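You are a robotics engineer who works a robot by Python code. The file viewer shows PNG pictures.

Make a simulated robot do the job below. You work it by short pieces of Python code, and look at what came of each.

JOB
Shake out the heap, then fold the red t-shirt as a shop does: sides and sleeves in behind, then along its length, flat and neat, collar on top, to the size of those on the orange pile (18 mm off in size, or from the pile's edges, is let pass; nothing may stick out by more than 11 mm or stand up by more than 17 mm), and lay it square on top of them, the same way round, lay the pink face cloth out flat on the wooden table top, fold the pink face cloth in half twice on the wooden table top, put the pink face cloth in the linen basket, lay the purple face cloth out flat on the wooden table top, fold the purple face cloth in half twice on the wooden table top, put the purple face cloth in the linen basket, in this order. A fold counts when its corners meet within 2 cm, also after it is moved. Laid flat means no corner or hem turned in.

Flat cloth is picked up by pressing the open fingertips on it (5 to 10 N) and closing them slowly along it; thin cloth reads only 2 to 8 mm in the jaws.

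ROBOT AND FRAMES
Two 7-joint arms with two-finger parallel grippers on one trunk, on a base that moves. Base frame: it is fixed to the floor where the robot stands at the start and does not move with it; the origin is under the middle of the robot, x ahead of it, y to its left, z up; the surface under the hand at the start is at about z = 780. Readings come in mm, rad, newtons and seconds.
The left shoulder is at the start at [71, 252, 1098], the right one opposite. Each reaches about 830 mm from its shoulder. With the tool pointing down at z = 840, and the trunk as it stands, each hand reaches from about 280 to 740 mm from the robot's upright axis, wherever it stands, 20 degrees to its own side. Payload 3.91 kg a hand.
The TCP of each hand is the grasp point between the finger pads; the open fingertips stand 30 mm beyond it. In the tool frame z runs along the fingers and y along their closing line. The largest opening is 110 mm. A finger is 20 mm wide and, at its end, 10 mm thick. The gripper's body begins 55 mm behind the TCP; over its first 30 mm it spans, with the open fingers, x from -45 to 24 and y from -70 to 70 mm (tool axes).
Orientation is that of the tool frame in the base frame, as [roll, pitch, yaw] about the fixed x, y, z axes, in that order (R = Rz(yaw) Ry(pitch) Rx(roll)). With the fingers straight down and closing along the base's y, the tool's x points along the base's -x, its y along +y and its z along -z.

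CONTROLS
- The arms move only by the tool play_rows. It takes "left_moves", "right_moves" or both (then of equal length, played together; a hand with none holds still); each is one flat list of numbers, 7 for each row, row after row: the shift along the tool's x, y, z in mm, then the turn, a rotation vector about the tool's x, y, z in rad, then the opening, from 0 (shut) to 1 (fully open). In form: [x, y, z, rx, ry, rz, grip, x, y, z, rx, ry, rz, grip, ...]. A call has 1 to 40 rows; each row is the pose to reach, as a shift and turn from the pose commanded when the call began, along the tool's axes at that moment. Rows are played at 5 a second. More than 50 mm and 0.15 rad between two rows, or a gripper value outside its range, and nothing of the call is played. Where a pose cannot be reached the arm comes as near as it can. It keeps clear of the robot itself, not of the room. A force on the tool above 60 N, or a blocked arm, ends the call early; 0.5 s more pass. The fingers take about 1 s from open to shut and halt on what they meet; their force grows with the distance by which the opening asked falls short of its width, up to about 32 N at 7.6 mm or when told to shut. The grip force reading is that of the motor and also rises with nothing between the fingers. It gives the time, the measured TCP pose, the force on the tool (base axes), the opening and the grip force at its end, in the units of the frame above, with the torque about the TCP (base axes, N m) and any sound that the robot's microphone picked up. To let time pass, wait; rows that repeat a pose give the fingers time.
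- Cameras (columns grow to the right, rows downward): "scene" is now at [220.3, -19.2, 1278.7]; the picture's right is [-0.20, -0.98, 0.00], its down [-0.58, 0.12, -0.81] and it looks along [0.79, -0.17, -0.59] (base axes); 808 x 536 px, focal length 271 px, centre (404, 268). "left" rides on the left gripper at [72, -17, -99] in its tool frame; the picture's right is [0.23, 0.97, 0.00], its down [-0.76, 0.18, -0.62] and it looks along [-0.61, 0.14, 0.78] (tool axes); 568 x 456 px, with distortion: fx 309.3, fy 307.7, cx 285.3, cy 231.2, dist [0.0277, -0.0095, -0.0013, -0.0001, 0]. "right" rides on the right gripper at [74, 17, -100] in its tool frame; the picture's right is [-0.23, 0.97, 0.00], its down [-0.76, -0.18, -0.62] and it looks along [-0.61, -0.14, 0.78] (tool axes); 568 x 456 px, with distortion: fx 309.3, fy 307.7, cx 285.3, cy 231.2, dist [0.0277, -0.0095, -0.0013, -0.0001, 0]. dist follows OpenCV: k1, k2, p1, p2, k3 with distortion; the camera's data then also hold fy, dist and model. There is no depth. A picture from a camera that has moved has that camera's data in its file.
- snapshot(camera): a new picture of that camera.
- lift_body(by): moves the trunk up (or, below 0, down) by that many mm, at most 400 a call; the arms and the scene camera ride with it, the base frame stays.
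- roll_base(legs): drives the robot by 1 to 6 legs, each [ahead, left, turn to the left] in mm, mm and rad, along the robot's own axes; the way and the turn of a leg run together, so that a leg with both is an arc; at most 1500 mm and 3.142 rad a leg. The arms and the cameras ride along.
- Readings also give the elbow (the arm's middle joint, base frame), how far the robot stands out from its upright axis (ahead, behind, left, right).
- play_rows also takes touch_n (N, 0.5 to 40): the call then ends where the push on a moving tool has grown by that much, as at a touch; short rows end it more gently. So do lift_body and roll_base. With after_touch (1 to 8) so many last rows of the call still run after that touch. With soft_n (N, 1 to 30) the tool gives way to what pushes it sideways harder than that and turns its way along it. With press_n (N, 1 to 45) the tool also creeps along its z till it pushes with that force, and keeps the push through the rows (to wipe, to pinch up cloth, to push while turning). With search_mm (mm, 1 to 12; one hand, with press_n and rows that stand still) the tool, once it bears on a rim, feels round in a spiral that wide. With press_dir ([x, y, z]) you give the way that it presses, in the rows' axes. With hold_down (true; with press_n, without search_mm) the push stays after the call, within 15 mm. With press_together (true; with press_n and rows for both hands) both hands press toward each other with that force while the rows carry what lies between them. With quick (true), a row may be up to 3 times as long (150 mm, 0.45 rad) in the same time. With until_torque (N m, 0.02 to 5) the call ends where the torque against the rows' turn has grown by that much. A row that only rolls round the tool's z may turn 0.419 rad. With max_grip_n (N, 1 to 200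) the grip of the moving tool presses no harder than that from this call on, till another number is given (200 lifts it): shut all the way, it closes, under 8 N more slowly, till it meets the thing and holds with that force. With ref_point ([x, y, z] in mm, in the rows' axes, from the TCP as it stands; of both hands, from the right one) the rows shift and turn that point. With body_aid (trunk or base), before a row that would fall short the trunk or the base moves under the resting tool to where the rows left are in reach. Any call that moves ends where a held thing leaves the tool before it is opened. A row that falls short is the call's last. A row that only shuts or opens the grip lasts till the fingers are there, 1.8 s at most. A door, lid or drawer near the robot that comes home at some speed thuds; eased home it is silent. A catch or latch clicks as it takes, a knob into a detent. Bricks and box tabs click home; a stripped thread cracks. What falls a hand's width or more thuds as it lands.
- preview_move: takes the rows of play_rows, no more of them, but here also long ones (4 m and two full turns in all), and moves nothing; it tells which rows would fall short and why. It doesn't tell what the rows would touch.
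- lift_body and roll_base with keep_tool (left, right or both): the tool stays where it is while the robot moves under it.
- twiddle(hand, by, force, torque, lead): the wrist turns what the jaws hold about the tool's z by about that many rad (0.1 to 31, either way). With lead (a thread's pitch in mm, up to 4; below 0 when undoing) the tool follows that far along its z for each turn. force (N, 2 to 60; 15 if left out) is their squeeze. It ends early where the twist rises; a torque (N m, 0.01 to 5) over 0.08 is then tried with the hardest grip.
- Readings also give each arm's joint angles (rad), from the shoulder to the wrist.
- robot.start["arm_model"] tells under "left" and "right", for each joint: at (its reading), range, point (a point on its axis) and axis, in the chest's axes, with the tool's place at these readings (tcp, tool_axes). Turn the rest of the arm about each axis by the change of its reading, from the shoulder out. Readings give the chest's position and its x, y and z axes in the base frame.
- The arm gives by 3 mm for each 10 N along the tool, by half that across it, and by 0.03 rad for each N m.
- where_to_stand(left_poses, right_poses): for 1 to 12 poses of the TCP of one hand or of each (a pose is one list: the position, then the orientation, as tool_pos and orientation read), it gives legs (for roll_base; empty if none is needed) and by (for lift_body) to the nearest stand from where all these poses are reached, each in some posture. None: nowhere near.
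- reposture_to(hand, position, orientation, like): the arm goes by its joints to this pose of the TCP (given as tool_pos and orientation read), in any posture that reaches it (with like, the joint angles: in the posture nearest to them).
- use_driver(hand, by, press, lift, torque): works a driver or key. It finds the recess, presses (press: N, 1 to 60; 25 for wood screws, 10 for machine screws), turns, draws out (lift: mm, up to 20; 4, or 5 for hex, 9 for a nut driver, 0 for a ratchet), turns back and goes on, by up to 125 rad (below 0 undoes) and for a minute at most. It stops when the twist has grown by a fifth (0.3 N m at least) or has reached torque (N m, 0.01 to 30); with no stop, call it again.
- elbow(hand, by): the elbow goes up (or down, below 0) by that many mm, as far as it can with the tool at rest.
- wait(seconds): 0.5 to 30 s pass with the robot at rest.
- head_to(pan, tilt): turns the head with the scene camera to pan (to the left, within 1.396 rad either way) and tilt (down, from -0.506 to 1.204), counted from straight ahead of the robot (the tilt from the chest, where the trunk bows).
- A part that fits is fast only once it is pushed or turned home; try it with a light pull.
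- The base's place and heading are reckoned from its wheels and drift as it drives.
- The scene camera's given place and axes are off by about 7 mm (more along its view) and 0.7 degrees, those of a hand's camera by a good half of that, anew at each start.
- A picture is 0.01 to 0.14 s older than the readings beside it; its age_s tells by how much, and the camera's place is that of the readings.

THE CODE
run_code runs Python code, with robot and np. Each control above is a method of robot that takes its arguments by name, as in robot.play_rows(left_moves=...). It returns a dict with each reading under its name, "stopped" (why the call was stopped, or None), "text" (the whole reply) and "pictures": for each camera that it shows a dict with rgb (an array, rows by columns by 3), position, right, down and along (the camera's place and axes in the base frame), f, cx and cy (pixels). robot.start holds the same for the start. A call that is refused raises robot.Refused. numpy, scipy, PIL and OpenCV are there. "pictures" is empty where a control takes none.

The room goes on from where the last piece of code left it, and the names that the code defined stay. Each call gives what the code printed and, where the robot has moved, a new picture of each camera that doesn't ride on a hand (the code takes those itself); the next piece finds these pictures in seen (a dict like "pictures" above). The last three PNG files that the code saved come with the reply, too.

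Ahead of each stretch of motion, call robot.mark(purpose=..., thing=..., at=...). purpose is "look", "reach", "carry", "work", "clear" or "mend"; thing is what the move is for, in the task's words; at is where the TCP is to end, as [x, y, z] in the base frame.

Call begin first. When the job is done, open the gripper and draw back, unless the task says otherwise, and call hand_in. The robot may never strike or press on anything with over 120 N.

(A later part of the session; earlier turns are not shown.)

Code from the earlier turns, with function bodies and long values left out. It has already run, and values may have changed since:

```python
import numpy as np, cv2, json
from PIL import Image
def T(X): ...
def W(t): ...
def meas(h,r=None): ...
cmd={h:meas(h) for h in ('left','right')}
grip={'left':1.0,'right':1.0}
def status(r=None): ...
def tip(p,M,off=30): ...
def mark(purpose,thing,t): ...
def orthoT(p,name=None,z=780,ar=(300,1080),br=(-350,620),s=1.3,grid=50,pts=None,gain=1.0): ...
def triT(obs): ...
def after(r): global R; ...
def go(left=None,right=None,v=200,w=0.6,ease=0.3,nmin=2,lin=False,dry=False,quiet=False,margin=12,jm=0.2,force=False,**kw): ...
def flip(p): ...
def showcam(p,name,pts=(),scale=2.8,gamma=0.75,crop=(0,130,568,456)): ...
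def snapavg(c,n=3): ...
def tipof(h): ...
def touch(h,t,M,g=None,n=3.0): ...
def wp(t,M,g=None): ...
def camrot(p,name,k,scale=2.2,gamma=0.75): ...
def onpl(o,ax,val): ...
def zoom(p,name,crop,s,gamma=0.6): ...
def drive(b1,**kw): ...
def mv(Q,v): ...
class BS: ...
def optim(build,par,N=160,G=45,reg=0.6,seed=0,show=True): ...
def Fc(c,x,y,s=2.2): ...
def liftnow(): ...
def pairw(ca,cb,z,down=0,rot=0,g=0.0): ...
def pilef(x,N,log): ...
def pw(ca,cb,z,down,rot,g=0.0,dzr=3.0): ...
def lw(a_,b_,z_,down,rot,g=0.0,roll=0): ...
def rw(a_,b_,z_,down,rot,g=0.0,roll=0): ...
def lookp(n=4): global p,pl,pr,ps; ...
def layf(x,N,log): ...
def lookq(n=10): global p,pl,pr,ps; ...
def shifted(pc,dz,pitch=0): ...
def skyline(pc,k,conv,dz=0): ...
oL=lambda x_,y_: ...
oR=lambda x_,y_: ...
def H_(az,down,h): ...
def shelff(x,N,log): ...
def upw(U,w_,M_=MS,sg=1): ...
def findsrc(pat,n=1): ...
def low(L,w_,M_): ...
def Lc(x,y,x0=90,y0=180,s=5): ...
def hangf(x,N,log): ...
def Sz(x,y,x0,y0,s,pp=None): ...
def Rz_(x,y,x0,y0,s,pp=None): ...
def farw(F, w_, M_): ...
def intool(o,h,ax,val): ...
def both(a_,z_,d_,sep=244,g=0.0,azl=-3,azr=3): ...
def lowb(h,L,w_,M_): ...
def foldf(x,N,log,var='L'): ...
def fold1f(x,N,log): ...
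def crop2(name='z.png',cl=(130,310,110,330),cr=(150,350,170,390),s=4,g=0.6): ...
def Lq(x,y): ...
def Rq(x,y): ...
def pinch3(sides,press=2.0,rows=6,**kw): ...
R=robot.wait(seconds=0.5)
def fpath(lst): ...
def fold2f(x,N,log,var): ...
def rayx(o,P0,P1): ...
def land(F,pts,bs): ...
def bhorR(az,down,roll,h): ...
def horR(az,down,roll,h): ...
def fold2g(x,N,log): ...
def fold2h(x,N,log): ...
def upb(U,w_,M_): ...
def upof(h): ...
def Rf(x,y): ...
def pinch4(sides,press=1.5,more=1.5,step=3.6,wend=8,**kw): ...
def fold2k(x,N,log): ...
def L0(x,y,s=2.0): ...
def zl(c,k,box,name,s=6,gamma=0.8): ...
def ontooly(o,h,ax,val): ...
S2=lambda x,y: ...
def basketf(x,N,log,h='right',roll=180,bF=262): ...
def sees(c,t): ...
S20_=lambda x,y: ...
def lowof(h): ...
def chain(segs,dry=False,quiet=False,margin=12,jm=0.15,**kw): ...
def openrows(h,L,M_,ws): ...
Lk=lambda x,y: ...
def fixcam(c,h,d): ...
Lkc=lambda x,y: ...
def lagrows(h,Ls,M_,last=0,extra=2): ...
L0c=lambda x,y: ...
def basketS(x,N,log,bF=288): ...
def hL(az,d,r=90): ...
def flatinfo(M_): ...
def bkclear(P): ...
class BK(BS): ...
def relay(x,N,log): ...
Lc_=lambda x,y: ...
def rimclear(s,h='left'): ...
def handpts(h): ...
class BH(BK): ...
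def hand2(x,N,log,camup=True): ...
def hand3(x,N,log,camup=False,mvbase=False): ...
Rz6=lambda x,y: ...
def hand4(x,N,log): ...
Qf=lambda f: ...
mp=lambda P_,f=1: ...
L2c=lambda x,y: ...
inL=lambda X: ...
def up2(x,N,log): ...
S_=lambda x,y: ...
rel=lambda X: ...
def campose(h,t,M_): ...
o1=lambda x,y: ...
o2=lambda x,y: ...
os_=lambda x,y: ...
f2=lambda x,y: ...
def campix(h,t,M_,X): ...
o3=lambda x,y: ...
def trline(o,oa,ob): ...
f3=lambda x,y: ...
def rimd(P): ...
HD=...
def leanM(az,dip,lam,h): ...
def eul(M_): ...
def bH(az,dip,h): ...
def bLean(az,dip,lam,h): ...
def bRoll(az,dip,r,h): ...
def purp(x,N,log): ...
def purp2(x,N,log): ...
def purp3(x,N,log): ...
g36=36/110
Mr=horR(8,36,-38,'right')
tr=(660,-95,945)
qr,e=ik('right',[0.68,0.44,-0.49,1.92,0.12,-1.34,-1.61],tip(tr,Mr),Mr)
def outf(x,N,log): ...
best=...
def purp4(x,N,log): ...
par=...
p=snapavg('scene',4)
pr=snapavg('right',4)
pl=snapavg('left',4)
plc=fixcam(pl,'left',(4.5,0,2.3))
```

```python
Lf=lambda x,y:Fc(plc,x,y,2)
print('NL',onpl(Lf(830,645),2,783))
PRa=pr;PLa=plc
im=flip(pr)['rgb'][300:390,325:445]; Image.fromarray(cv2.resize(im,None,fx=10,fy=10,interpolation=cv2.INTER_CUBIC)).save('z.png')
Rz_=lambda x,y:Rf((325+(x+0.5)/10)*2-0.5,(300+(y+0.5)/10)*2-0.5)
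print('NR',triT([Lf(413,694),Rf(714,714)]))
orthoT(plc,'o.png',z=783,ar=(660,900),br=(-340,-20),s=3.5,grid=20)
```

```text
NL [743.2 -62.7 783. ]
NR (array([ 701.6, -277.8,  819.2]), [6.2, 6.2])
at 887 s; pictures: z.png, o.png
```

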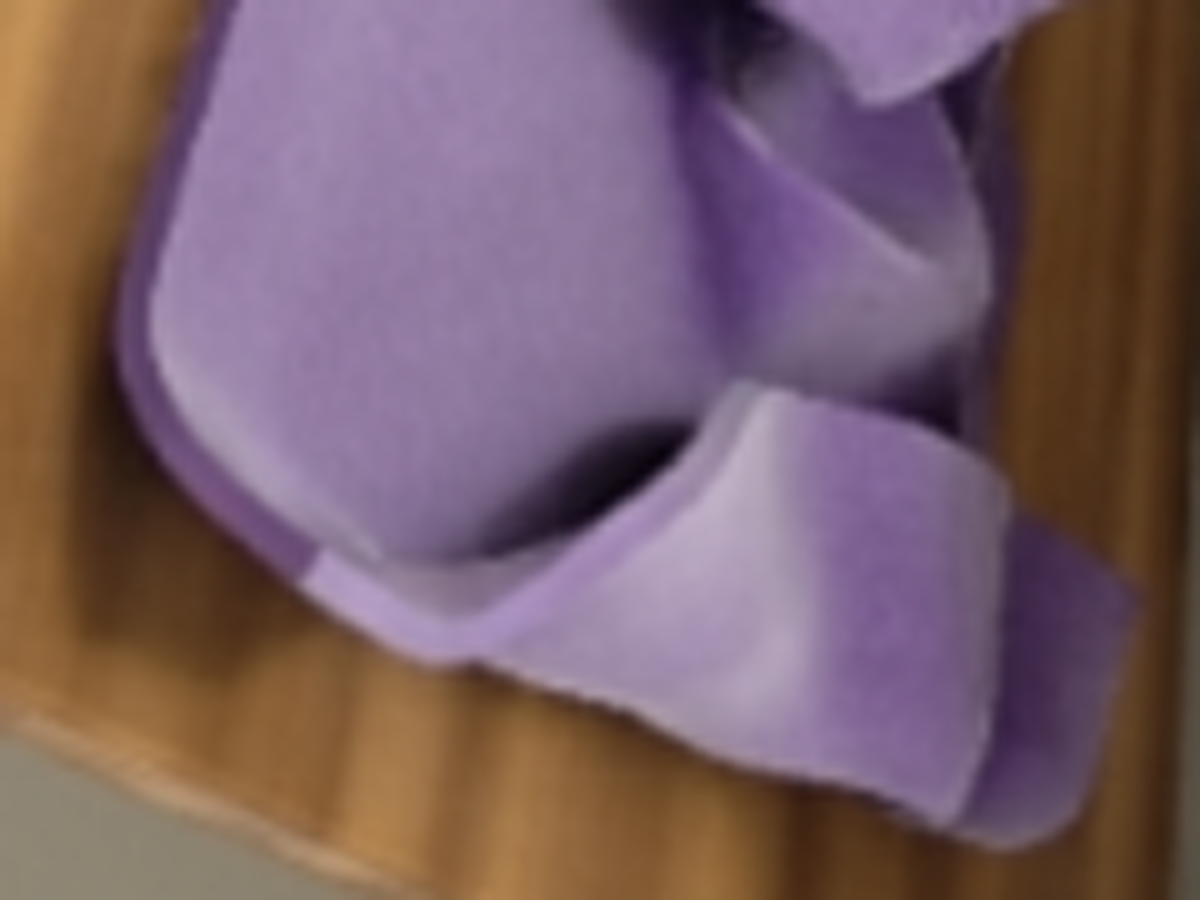

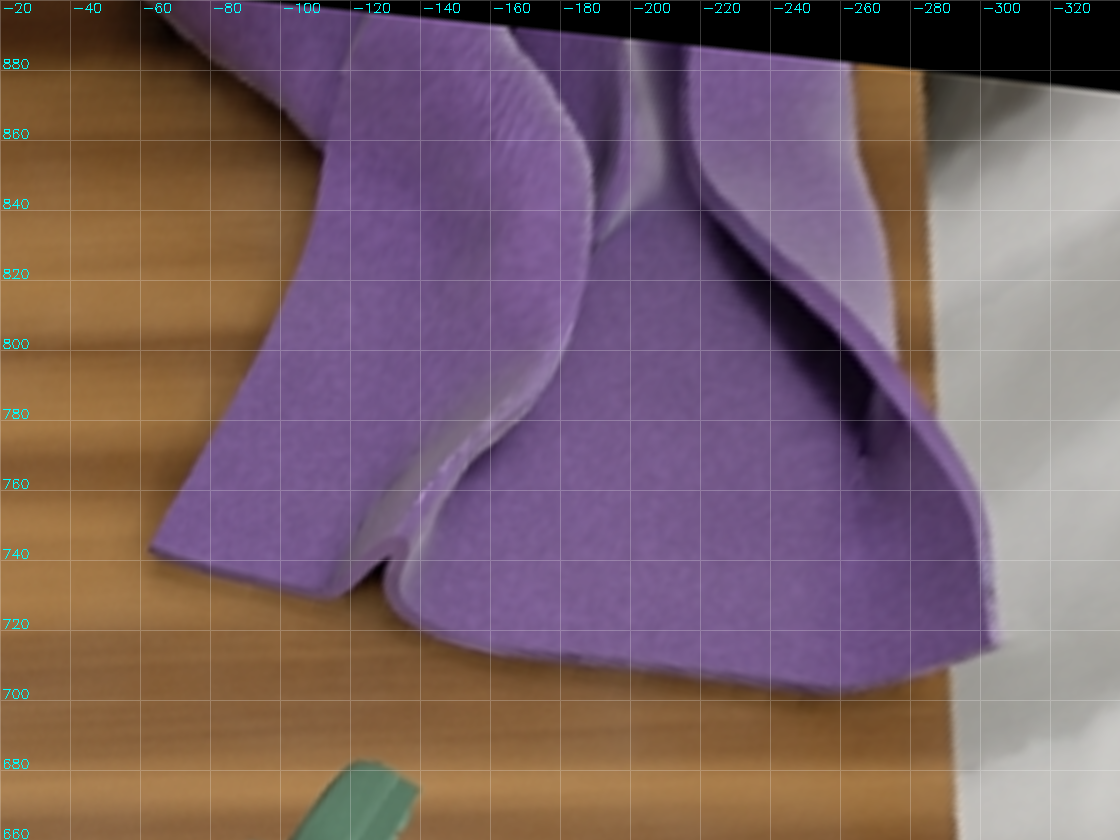

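```python
Lu=lambda x,y:Fc(pl,x,y,2)
print('NR',triT([Lf(413,694),Rz_(312,565)]),triT([Lu(413,694),Rz_(312,565)]))
print('NL',onpl(Lf(830,645),2,783),onpl(Lu(830,645),2,783),onpl(Rf(777,467),2,783))
print('hem bend',onpl(Rz_(135,330),2,784), 'side hem pts',[onpl(Rz_(*q_),1,b_) for q_,b_ in [((440,645),-274),((560,570),-262)]])
zoom(p,'z.png',(385,310,475,390),12,0.7)
print(T(pl['position']),T(pr['position']))
```

```text
NR (array([ 701.5, -277.7,  818.6]), [5.7, 5.7]) (array([ 698.9, -276.8,  817.8]), [8.0, 8.0])
NL [743.2 -62.7 783. ] [737.8 -60.3 783. ] [798.1 -68.3 783. ]
hem bend [ 723.7 -255.   784. ] side hem pts [array([ 761.4, -274. ,  807.5]), array([ 767.6, -262. ,  817. ])]
[ 557.29  -43.73 1075.84] [ 410.96 -343.55  990.13]
at 887 s; pictures: z.png
```

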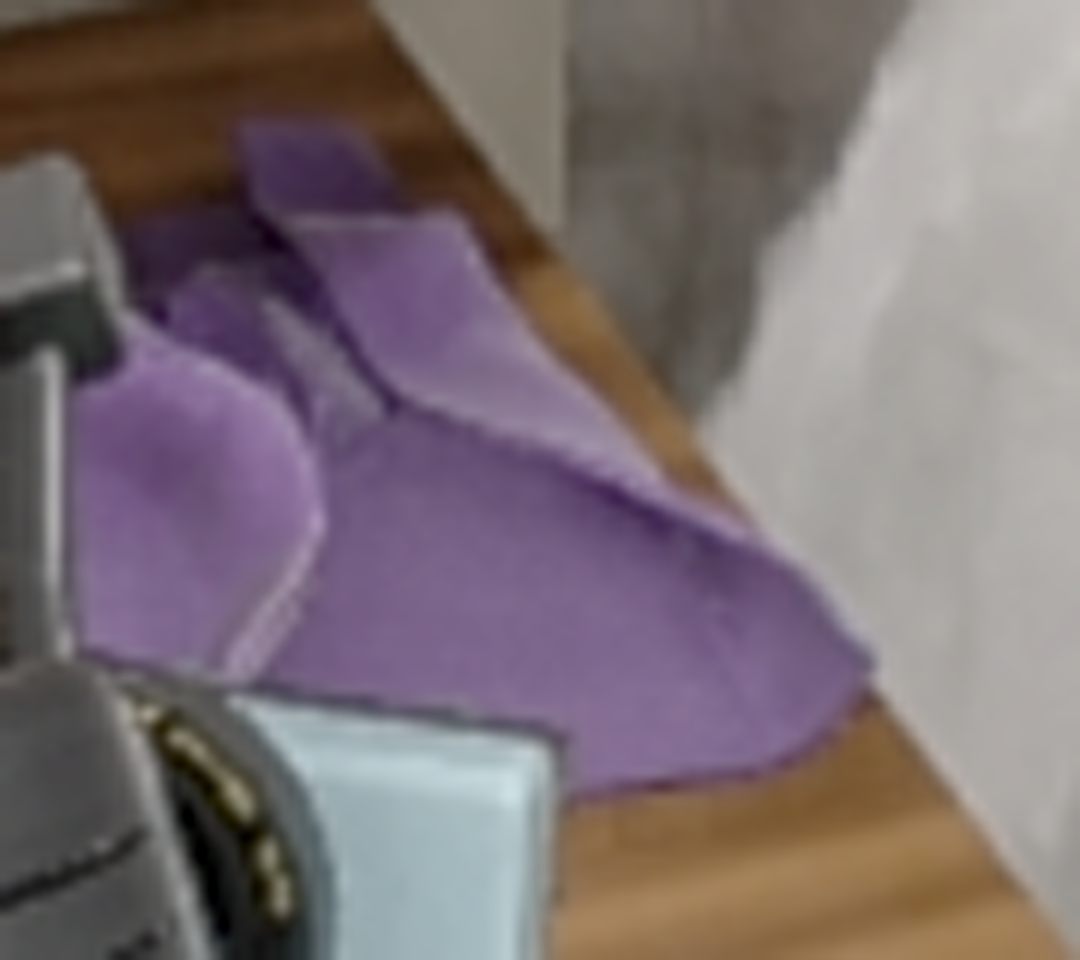

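```python
print(onpl(Rf(880,843),2,780),onpl(Sz(872,662,385,310,12),2,815), triT([Sz(872,662,385,310,12),Lf(413,694)]),triT([Sz(872,662,385,310,12),Rz_(312,565)]))
Ml=hL(-29,38,90); Mr=horR(2,34,-42,'right')
wl=[wp((745,-72,822),Ml,g36)]; wr=[wp((668,-274,834),Mr,40/110)]
s=go(left=wl,right=wr,v=160,dry=True)
s=go(left=wl+[wp((764,-85,789),Ml,g36)],right=wr+[wp((728,-270,802),Mr,40/110)],v=160,dry=True)
```

```text
[1107.  -274.8  780. ] [ 703.8 -275.3  815. ] (array([ 695.7, -269.8,  822.3]), [1.3, 1.3]) (array([ 706.8, -277.7,  817. ]), [4.1, 4.1])
  sim left ikerr 0.1 jm 0.57 j2 {'table': (71, 'body')} q [ 1.47  0.17 -1.31  0.99  0.37 -0.74 -2.2 ] elb [ 430.  267. 1015.]
  sim right ikerr 0.1 jm 0.61 j4 {'curtain': (5, 'elbow'), 'table': (55, 'body')} q [ 1.26  0.45 -0.95  1.24  0.54 -0.63 -1.88] elb [ 184. -343.  977.]
  arm-arm 113
8 rows: every row is in reach
  sim left ikerr 0.0 jm 0.42 j2 {'table': (38, 'body')} q [ 1.48  0.02 -1.32  0.65  0.41 -0.55 -2.28] elb [ 416.  219. 1016.]
  sim right ikerr 0.2 jm 0.51 j4 {'curtain': (5, 'elbow'), 'table': (23, 'body')} q [ 1.4   0.22 -1.04  0.71  0.79 -0.4  -2.14] elb [ 247. -282. 1002.]
  arm-arm 108
10 rows: every row is in reach
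at 887 s; pictures: scene
```

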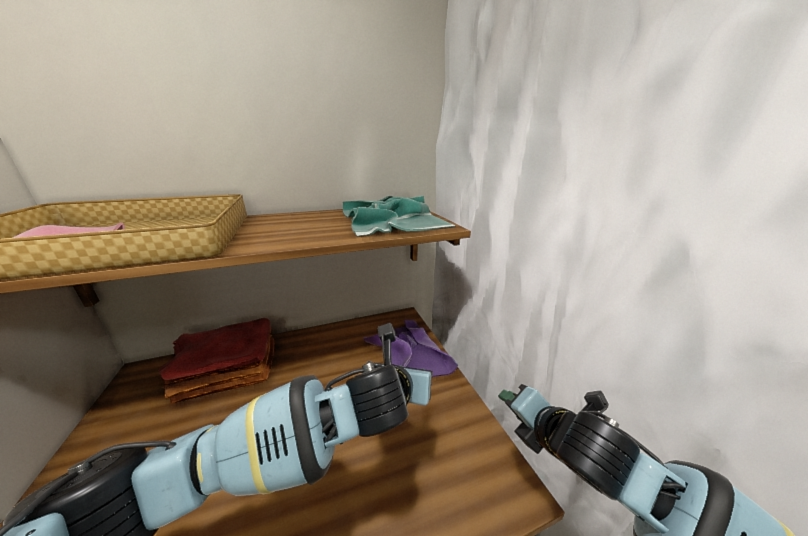

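```python
mark('reach','purple face cloth',tip((745,-72,822),Ml))
go(left=wl,right=wr,v=160,margin=0)
p=snapavg('scene',3); pr=snapavg('right',4); pl=snapavg('left',4); plc=fixcam(pl,'left',(4.5,0,2.3)); PRb=pr; PLb=plc
showcam(pr,'r.png',crop=(0,0,568,456),scale=2); camrot(pl,'l.png',0,2.0,0.75)
orthoT(plc,'o.png',z=783,ar=(680,880),br=(-320,-20),s=3.5,grid=20)
```

```text
sim left ikerr 0.1 jm 0.57 j2 {'table': (71, 'body')} q [ 1.47  0.17 -1.31  0.99  0.37 -0.74 -2.2 ] elb [ 430.  267. 1015.]
  sim right ikerr 0.1 jm 0.61 j4 {'curtain': (5, 'elbow'), 'table': (55, 'body')} q [ 1.26  0.45 -0.95  1.24  0.54 -0.63 -1.88] elb [ 184. -343.  977.]
  arm-arm 113
left joints allow a turn about the tool's z of: [1.745, -3.316]|right joints allow a turn about the tool's z of: [3.491, -3.142]|stops so far: 6
t 889.4 stopped None
  left [724.5 -61.3 841.1] z [ 0.69 -0.39 -0.61] y [-0.49 -0.87  0.  ] w 36.8 gf 0.0 F [-0.6 -1.7 -0.2] elb [ 430.  268. 1015.] q [ 1.47  0.18 -1.31  0.99  0.36 -0.73 -2.2 ]
  right [ 644.1 -274.7  851. ] z [ 0.83  0.03 -0.55] y [-0.39 -0.68 -0.62] w 39.2 gf 0.1 F [ 0.7 -0.1 -0.7] elb [ 185. -344.  978.] q [ 1.26  0.45 -0.96  1.24  0.54 -0.62 -1.87]
at 889 s; pictures: scene, r.png, l.png, o.png
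```

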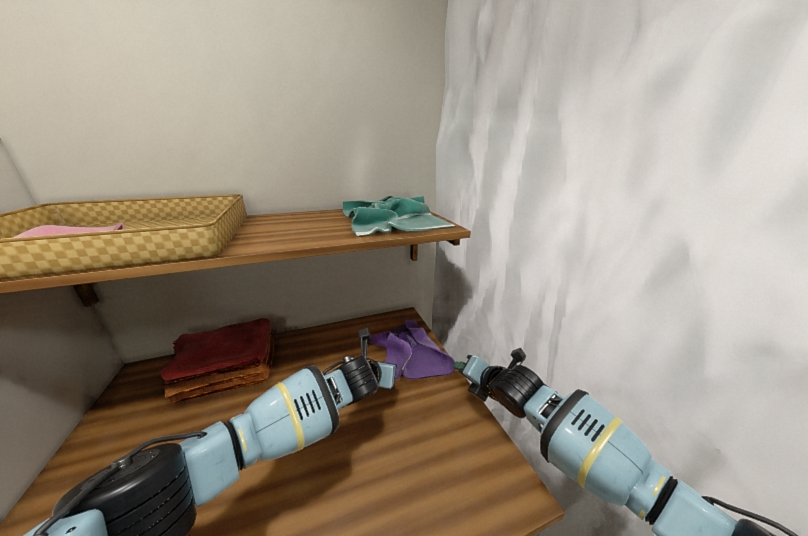

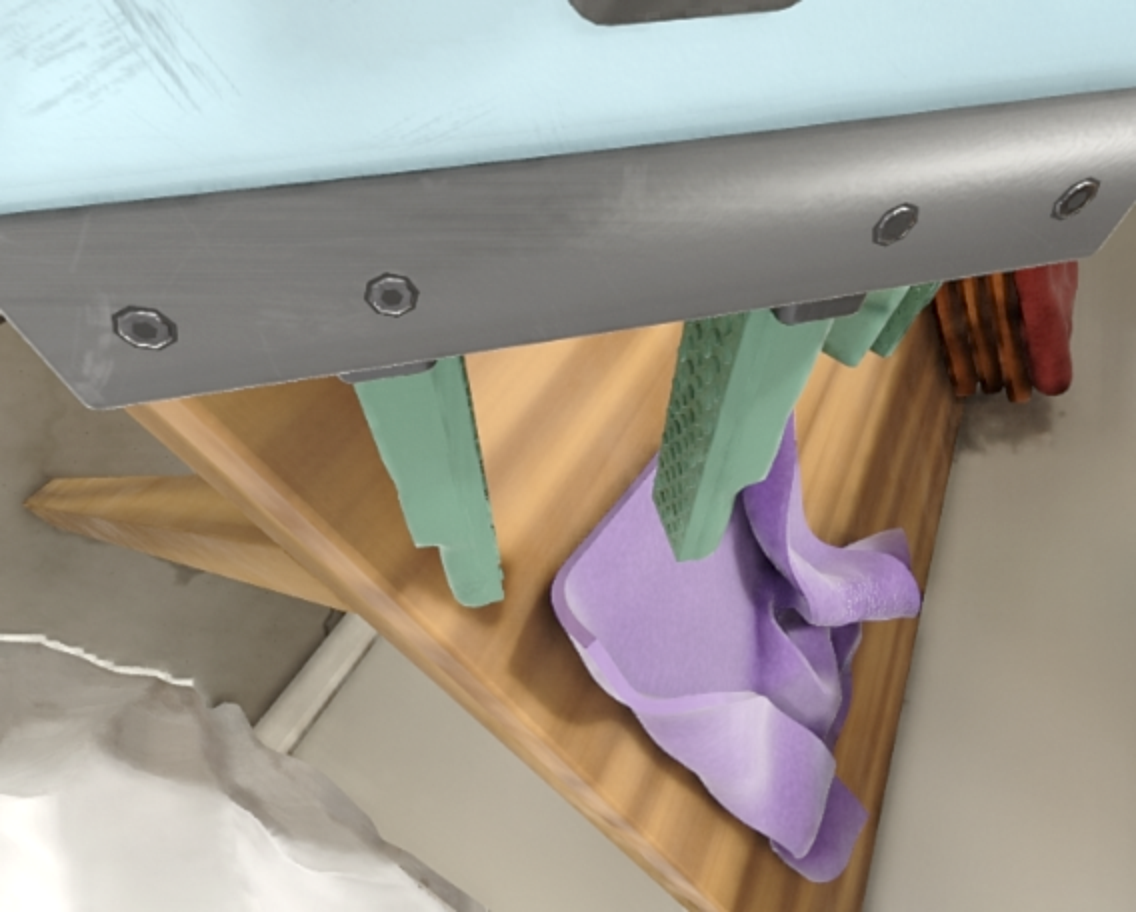

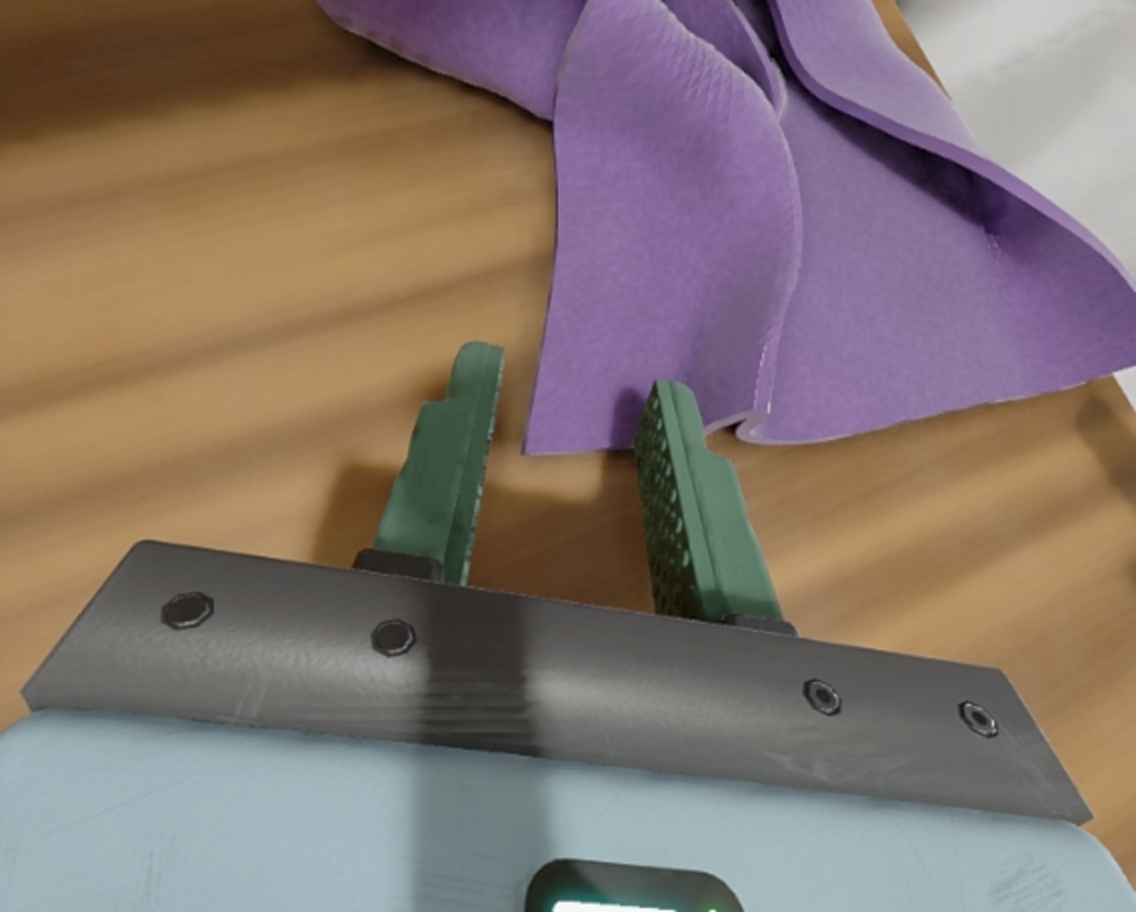

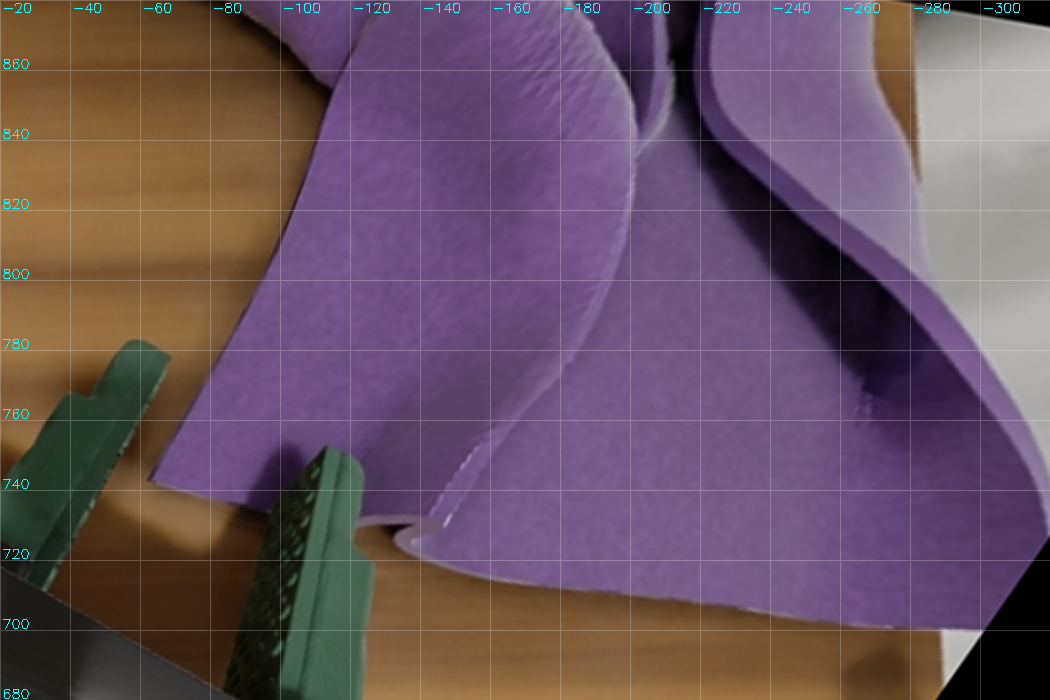

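```python
Ra=lambda x,y:Fc(PRa,(325+(x+0.5)/10)*2-0.5,(300+(y+0.5)/10)*2-0.5,2)
Rb=lambda x,y:Fc(PRb,x,y,2); Lb=lambda x,y:(PLb,(x+0.5)/2-0.5,(y+0.5)/2-0.5)
print('NR',triT([Ra(312,565),Rb(589,645)]),triT([Fc(PLa,413,694,2),Rb(589,645)]),triT([Sz(872,662,385,310,12)[:0]+(p,)+Sz(872,662,385,310,12)[1:],Rb(589,645)]))
print('fold pt',triT([Ra(760,385),Rb(752,695)]), 'far corner',triT([Ra(1140,597),Rb(868,812)]))
for z in (810,815,820,825): print(z,onpl(Rb(589,645),2,z))
print('bend',onpl(Rb(560,590),2,786),'NL',onpl(Lb(526,453),2,783),onpl(Lb(540,365),2,783),onpl(Lb(635,450),2,783))
print(T(PRb['position']))
```

```text
NR (array([ 707.9, -280. ,  820.4]), [0.2, 0.2]) (array([ 703.9, -278.3,  816.3]), [5.8, 5.8]) (array([ 709.2, -277.8,  814.2]), [3.5, 3.5])
fold pt (array([ 829. , -220.6,  807.5]), [3.0, 3.0]) far corner (array([ 945.7, -208.4,  821.6]), [0.3, 0.3])
810 [ 718.9 -274.4  810. ]
815 [ 713.5 -277.2  815. ]
820 [ 708.1 -280.   820. ]
825 [ 702.6 -282.8  825. ]
bend [ 719.1 -257.2  786. ] NL [742.7 -63.6 783. ] [768.9 -78.1 783. ] [732.5 -97.3 783. ]
[ 585.32 -343.85  933.06]
at 889 s; pictures: none, as the robot has not moved
```

```python
Ml=hL(-29,38,85); Mr=horR(2,29,-50,'right'); g28=28/110
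wl=[wp((752,-82,810),Ml,g36),wp((758,-89.5,799),Ml,g36)]; wr=[wp((698,-276,822),Mr,30/110),wp((731,-274,811),Mr,g28)]
s=go(left=wl,right=wr,v=70,dry=True); P_=s['right'][-1][0]+HD@Mr.T; print(P_[P_[:,1]>-300][:,2].min()); P_=s['left'][-1][0]+HD@Ml.T; print(P_[:,2].min())
mark('reach','purple face cloth',tip((758,-89.5,789),Ml))
go(left=wl,right=wr,v=70,margin=0,quiet=True); status()
pr=snapavg('right',3); pl=snapavg('left',3); plc=fixcam(pl,'left',(4.5,0,2.3))
showcam(pr,'r.png',crop=(0,0,568,456),scale=2); camrot(pl,'l.png',0,2.0,0.75)
```

```text
sim left ikerr 0.2 jm 0.44 j2 {'table': (46, 'body')} q [ 1.47  0.04 -1.29  0.72  0.38 -0.61 -2.18] elb [ 418.  225. 1015.]
  sim right ikerr 0.0 jm 0.54 j4 {'curtain': (61, 'elbow'), 'table': (25, 'body')} q [ 1.41  0.25 -1.13  0.74  0.73 -0.29 -2.14] elb [ 242. -292. 1003.]
  arm-arm 101
7 rows: every row is in reach
806.8796700333014
814.1513284493367
left joints allow a turn about the tool's z of: [1.571, -3.491]|right joints allow a turn about the tool's z of: [4.712, -3.665]|stops so far: 6
t 891.8 stopped None
  left [737.7 -79.  817.7] z [ 0.69 -0.38 -0.61] y [-0.43 -0.9   0.07] w 36.8 gf 0.1 F [-0.6 -1.5 -0.3] elb [ 418.  225. 1015.] q [ 1.47  0.04 -1.28  0.72  0.38 -0.61 -2.18]
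  right [ 705.6 -274.8  824.7] z [ 0.87  0.03 -0.48] y [-0.28 -0.78 -0.56] w 28.8 gf 0.0 F [ 0.7 -0.2 -0.6] elb [ 244. -292. 1005.] q [ 1.42  0.25 -1.15  0.73  0.75 -0.28 -2.14]
at 892 s; pictures: scene, r.png, l.png
```

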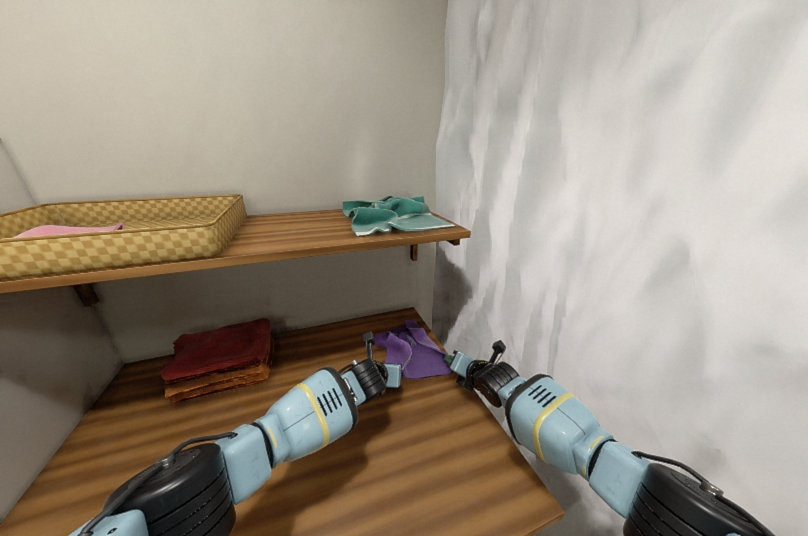

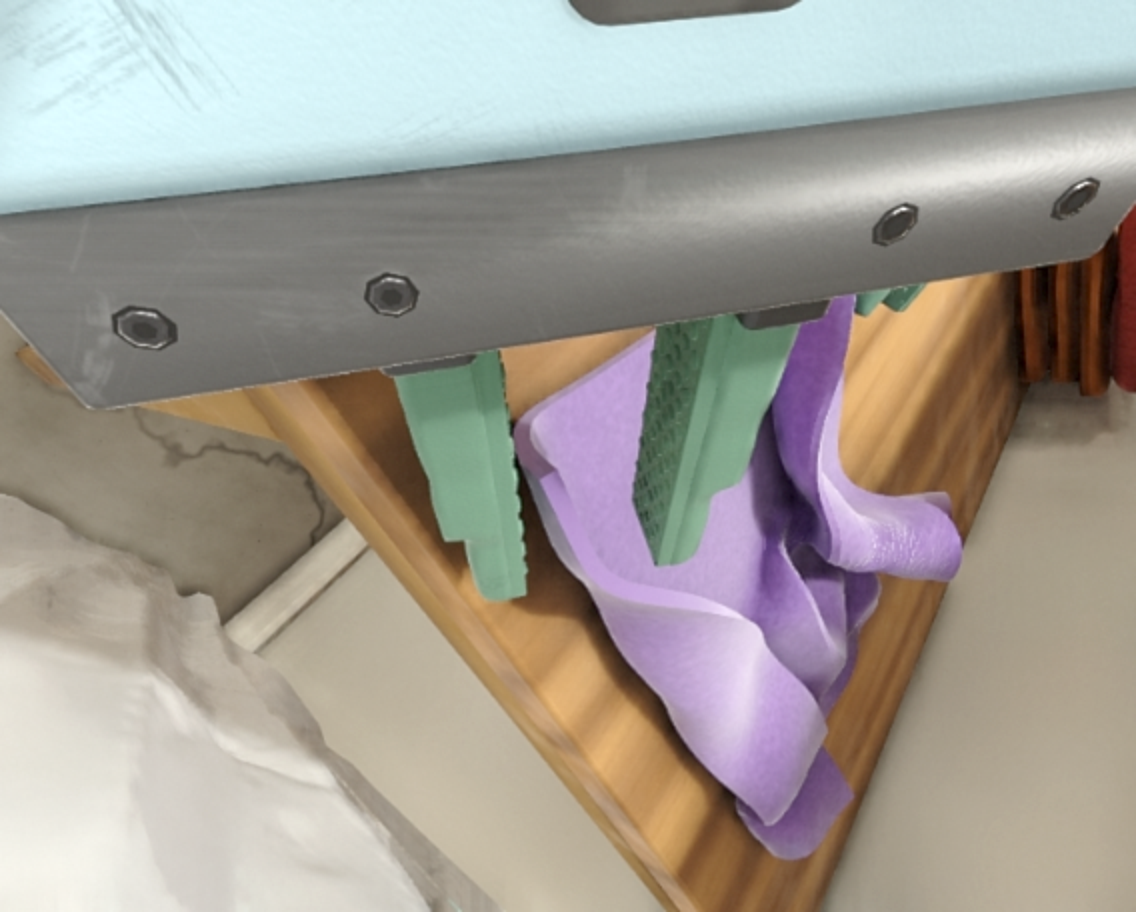

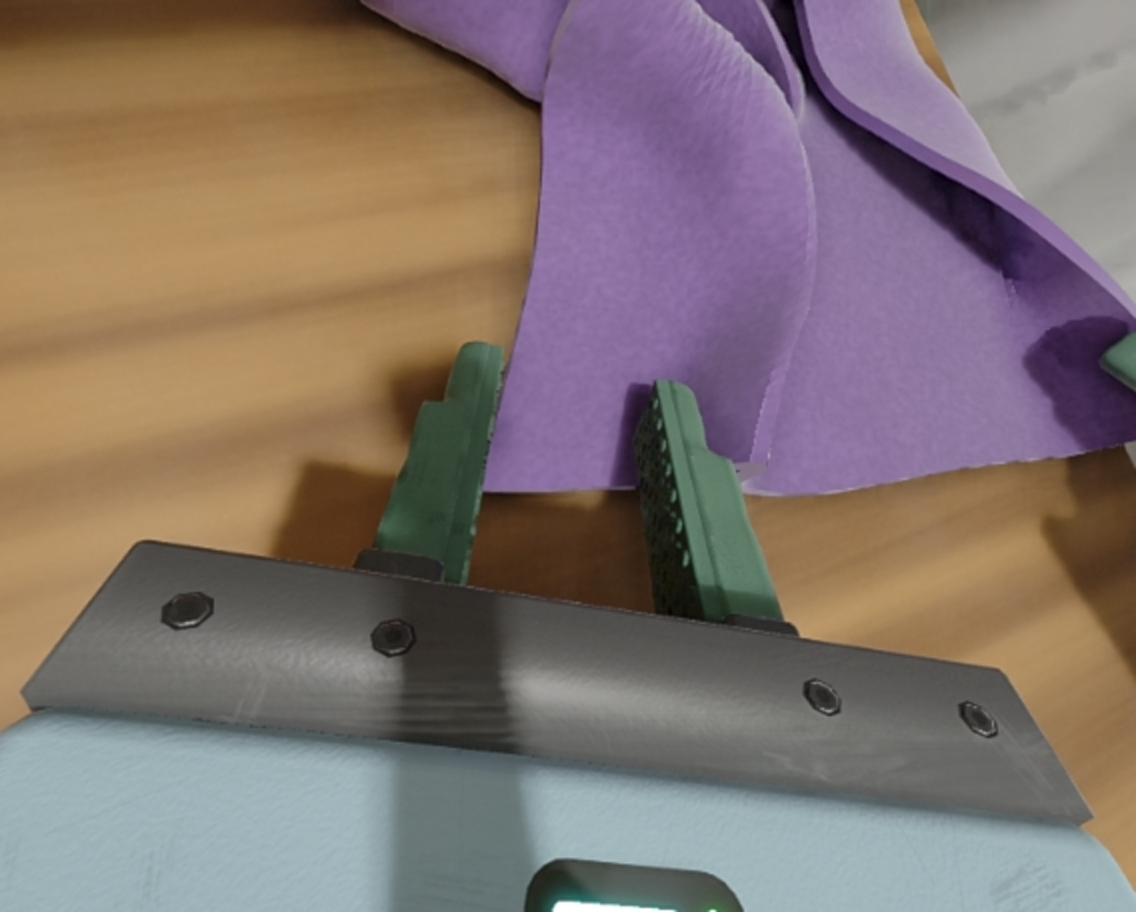

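```python
Lc0=lambda x,y:(plc,(x+0.5)/2-0.5,(y+0.5)/2-0.5)
h1=onpl(Lc0(497,410),2,783); h2=onpl(Lc0(519,320),2,783); nn_=np.array([-0.484,-0.875,0]); uu_=np.array([0.875,-0.484,0])
p_,M_=meas('left'); Fo=p_+30*M_[:,2]-18.4*M_[:,1]-10*M_[:,0]; print(h1,h2,Fo,(h1-Fo)@nn_,(h2-Fo)@nn_,(onpl(Lc0(560,490),2,783)-Fo)@uu_)
print(triT([Rb(589,645),Rf(548,472)]))
mark('work','purple face cloth',tip((731,-274,811),Mr))
t=tipof('right')+Mr[:,1]*2
go(right=[wp(t,Mr,0.1),wp(t,Mr,0),wp(t,Mr,0)],nmin=4,quiet=True,margin=0)
print('right w',R['right_grip_width'])
sh=max(0,3-(h1-Fo)@nn_); t=tipof('left')-nn_*sh; t[2]=782
touch('left',t,Ml,g36,3.0)
pl=snapavg('left',3); camrot(pl,'l.png',0,2.0,0.75); pr=snapavg('right',2); showcam(pr,'r.png',crop=(0,0,568,456),scale=2)
```

```text
[763.2 -73.6 783. ] [787.3 -87.1 783. ] [760.64 -71.87 790.11] 0.2759020051804961 0.4240020051805402 -14.372348530746775
(array([ 705.2, -281.3,  823. ]), [0.4, 0.4])
right joints allow a turn about the tool's z of: [4.887, -3.665]|stops so far: 6
right w 3.0
left joints allow a turn about the tool's z of: [1.571, -3.665]|stops so far: 6|stopped in row 4 (left hand): the force on the tool changed by as much as was asked; the commanded pose now lies on the row's line, as far along as the tool got
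left touch at [758.52 -89.37 790.53] F [ 0.  -1.6  1.4] True
at 894 s; pictures: scene, l.png, r.png
```

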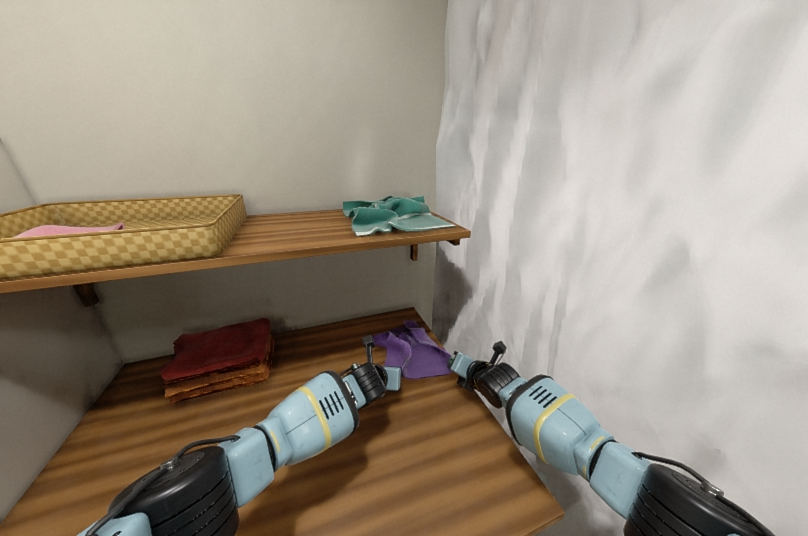

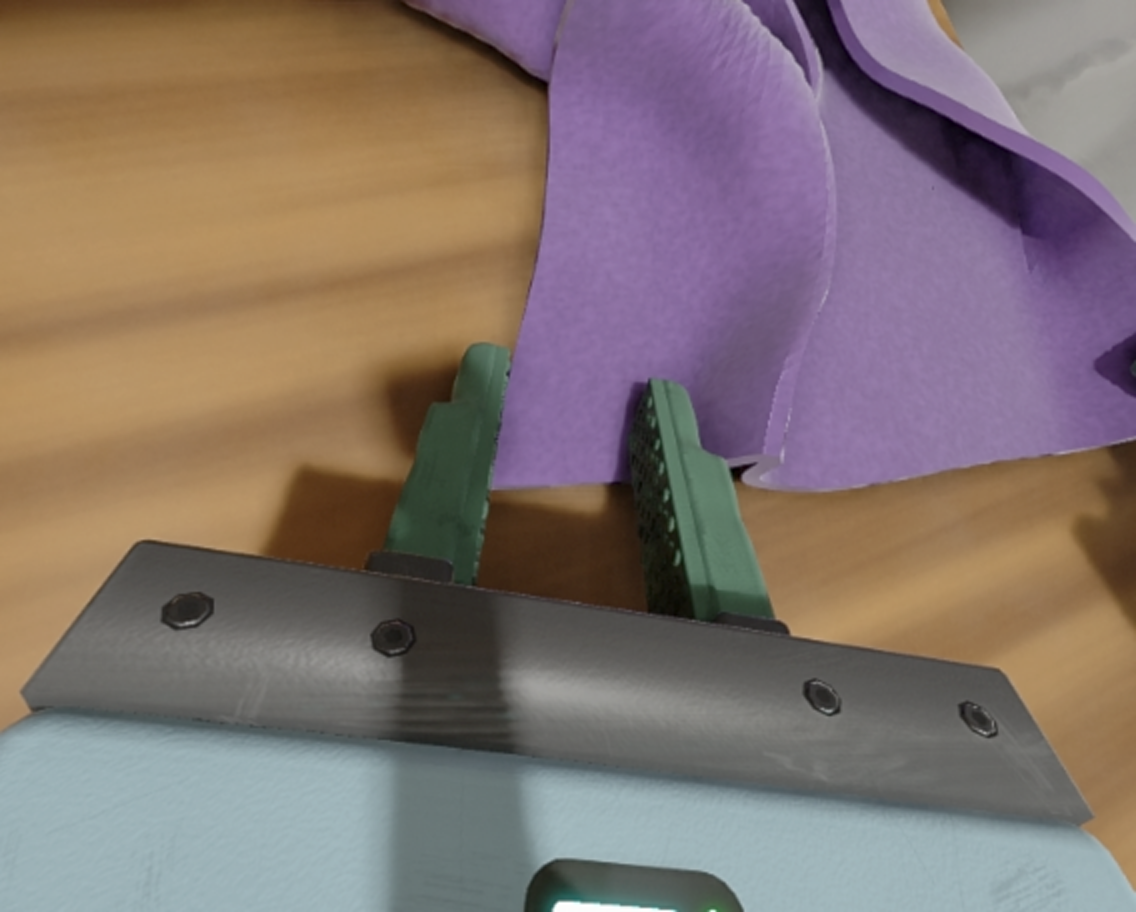

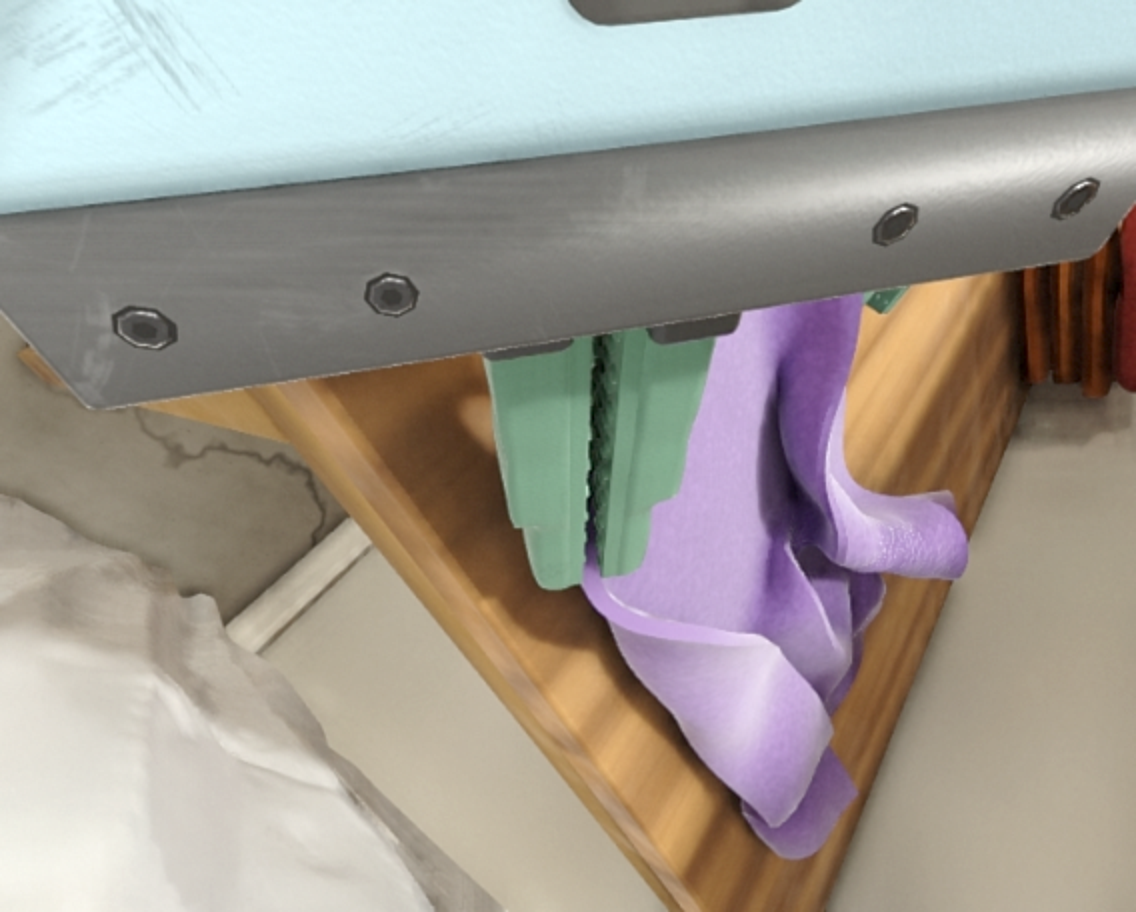

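```python
print(R['left_grip_width']); grip['left']=R['left_grip_width']/110
mark('work','purple face cloth',cmd['left'][0])
pinch4({'left':-1},press=1.2,more=0.5)
pl=snapavg('left',3); camrot(pl,'l.png',0,2.0,0.75)
```

```text
33.5
left joints allow a turn about the tool's z of: [1.745, -3.665]|stops so far: 6
t 897.3 stopped None
  left [743.7 -66.3 807.6] z [ 0.69 -0.39 -0.61] y [-0.44 -0.9   0.07] w 4.2 gf 31.3 F [-0.7 -2.3  3.4] elb [ 417.  230. 1011.] q [ 1.46  0.05 -1.29  0.7   0.38 -0.56 -2.19]
  right [ 704.2 -276.4  823.9] z [ 0.87  0.03 -0.48] y [-0.28 -0.78 -0.56] w 3.0 gf 31.5 F [ 0.8 -0.2 -0.9] elb [ 243. -293. 1005.] q [ 1.42  0.26 -1.16  0.73  0.75 -0.27 -2.14]
at 897 s; pictures: scene, l.png
```

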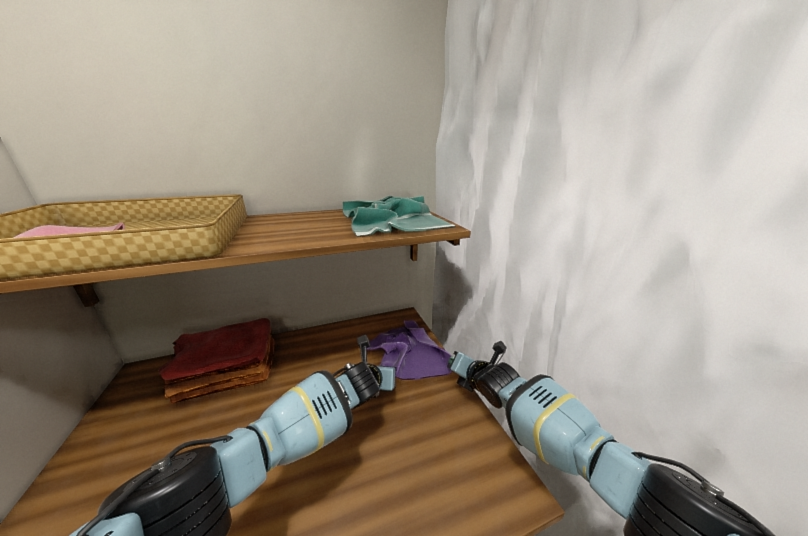

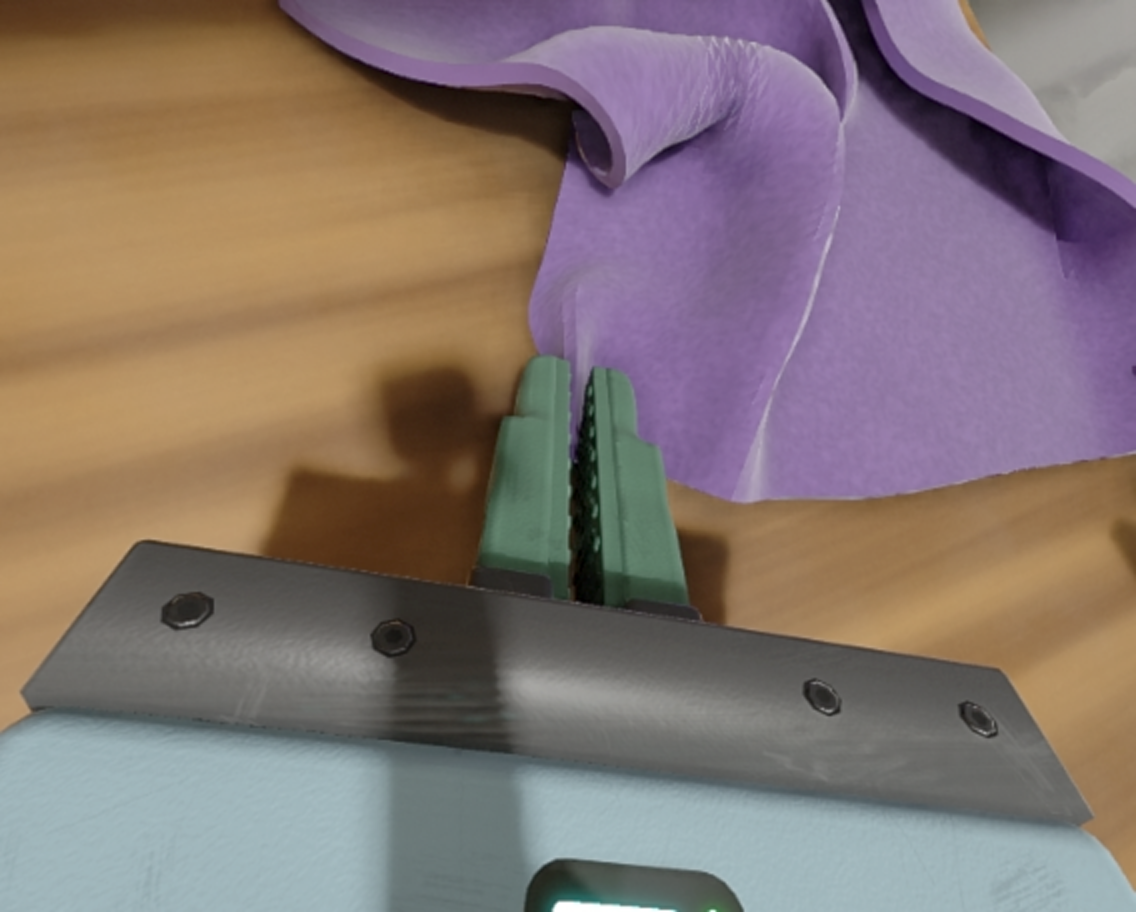

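```python
def lay4(x,N,log):
    s=BS(N,log=log); o=np.zeros(N); s.j4=0.1
    def q(): 
        if log: print('    q',s.q['left'][0].round(2),s.q['right'][0].round(2))
    s.move(((o+735,o-55,o+850),bRoll(o-29,o+38,o+85,'left')),((o+700,o-275,o+860),bRoll(o+0,o+29,o-35,'right')),n=2)
    s.move(((x['ha'],x['hb'],o+1030),bRoll(x['la2'],x['d2'],x['r2'],'left')),((x['ha']-70,x['hb']-222,o+1030),bRoll(x['ra2'],x['e2'],o-10,'right')),n=8); q()
    s.base(None,lift=o+90,n=2)
    s.base((x['ba'],x['bb'],o),n=3); q()
    bc_=x['bc']
    s.move(((o+688,bc_+116+o,o+1066),bRoll(x['la3'],x['d3'],x['r3'],'left')),((o+688,bc_-116+o,o+1066),H_(o+5,o+27,'right')),n=4)
    s.move(((o+520,bc_+116+o,o+912),bRoll(x['la3'],x['d4'],x['r4'],'left')),((o+520,bc_-116+o,o+912),H_(o+5,o+30,'right')),n=4)
    s.move(((o+400,bc_+116+o,o+794),bRoll(x['la4'],x['d5'],o+84,'left')),((o+400,bc_-116+o,o+794),H_(o+5,o+40,'right')),n=4); q()
    s.move(((o+385,bc_+116+o,o+825),bRoll(x['la4'],x['d5'],o+84,'left')),((o+350,bc_-116+o,o+805),H_(o+5,o+40,'right')),n=1); q()
    return s
par=dict(ha=(660,620,700),hb=(60,-20,160),la2=(-22,-40,-10),d2=(36,20,55),r2=(78,55,90),ra2=(-10,-20,15),e2=(30,20,45),ba=(-150,-200,-100),bb=(106,80,140),bc=(110,80,130),la3=(-5,-20,10),d3=(34,20,50),r3=(78,55,90),d4=(36,25,55),r4=(80,55,90),la4=(-2,-12,10),d5=(40,34,55))
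xl=optim(lay4,par,N=160,G=40,reg=1.0)
```

```text
score 43.6 min 49.5 {'ha': 659.0, 'hb': 13.0, 'la2': -19.0, 'd2': 38.0, 'r2': 76.0, 'ra2': -10.0, 'e2': 31.0, 'ba': -161.0, 'bb': 99.0, 'bc': 95.0, 'la3': -6.0, 'd3': 33.0, 'r3': 78.0, 'd4': 35.0, 'r4': 81.0, 'la4': 7.0, 'd5': 40.0}
  move {} Lelb [ 433.  296. 1018.] Relb [ 203. -323.  979.] tips [735. -55. 850.] [ 700. -275.  860.]
  move {} Lelb [ 452.  358. 1064.] Relb [ 194. -310.  960.] tips [ 659.   13. 1030.] [ 589. -209. 1030.]
    q [ 1.58  0.47 -1.08  1.82  0.46 -1.52 -1.85] [ 1.19  0.31 -0.63  1.91  0.19 -1.46 -1.14]
  base {} Lelb [ 444.  359. 1097.] Relb [ 188. -309.  993.] tips [ 659.   13. 1056.] [ 589. -209. 1056.]
  base {} Lelb [ 175.  476. 1097.] Relb [ 131. -238.  993.] tips [ 484.  211. 1056.] [ 484.  -22. 1056.]
    q [ 1.53  0.46 -1.1   1.78  0.47 -1.48 -1.84] [ 1.15  0.31 -0.64  1.87  0.2  -1.43 -1.13]
  move {} Lelb [ 214.  337. 1165.] Relb [ 204. -135. 1112.] tips [ 688.  211. 1066.] [ 688.  -21. 1066.]
  move {} Lelb [ 149.  472. 1038.] Relb [  87. -210.  941.] tips [520. 211. 912.] [520. -21. 912.]
  move {} Lelb [ 97. 465. 970.] Relb [  -3. -232.  896.] tips [400. 211. 794.] [400. -21. 794.]
    q [ 1.07  0.44 -1.31  1.7  -0.05 -1.34 -1.6 ] [ 0.63  0.3  -0.69  1.76 -0.13 -1.1  -0.85]
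  move {} Lelb [ 98. 475. 976.] Relb [ -37. -245.  889.] tips [385. 211. 825.] [350. -21. 805.]
    q [ 1.08  0.47 -1.3   1.83 -0.02 -1.44 -1.63] [ 0.53  0.34 -0.71  1.95 -0.18 -1.18 -0.82]
at 897 s; pictures: none, as the robot has not moved
```

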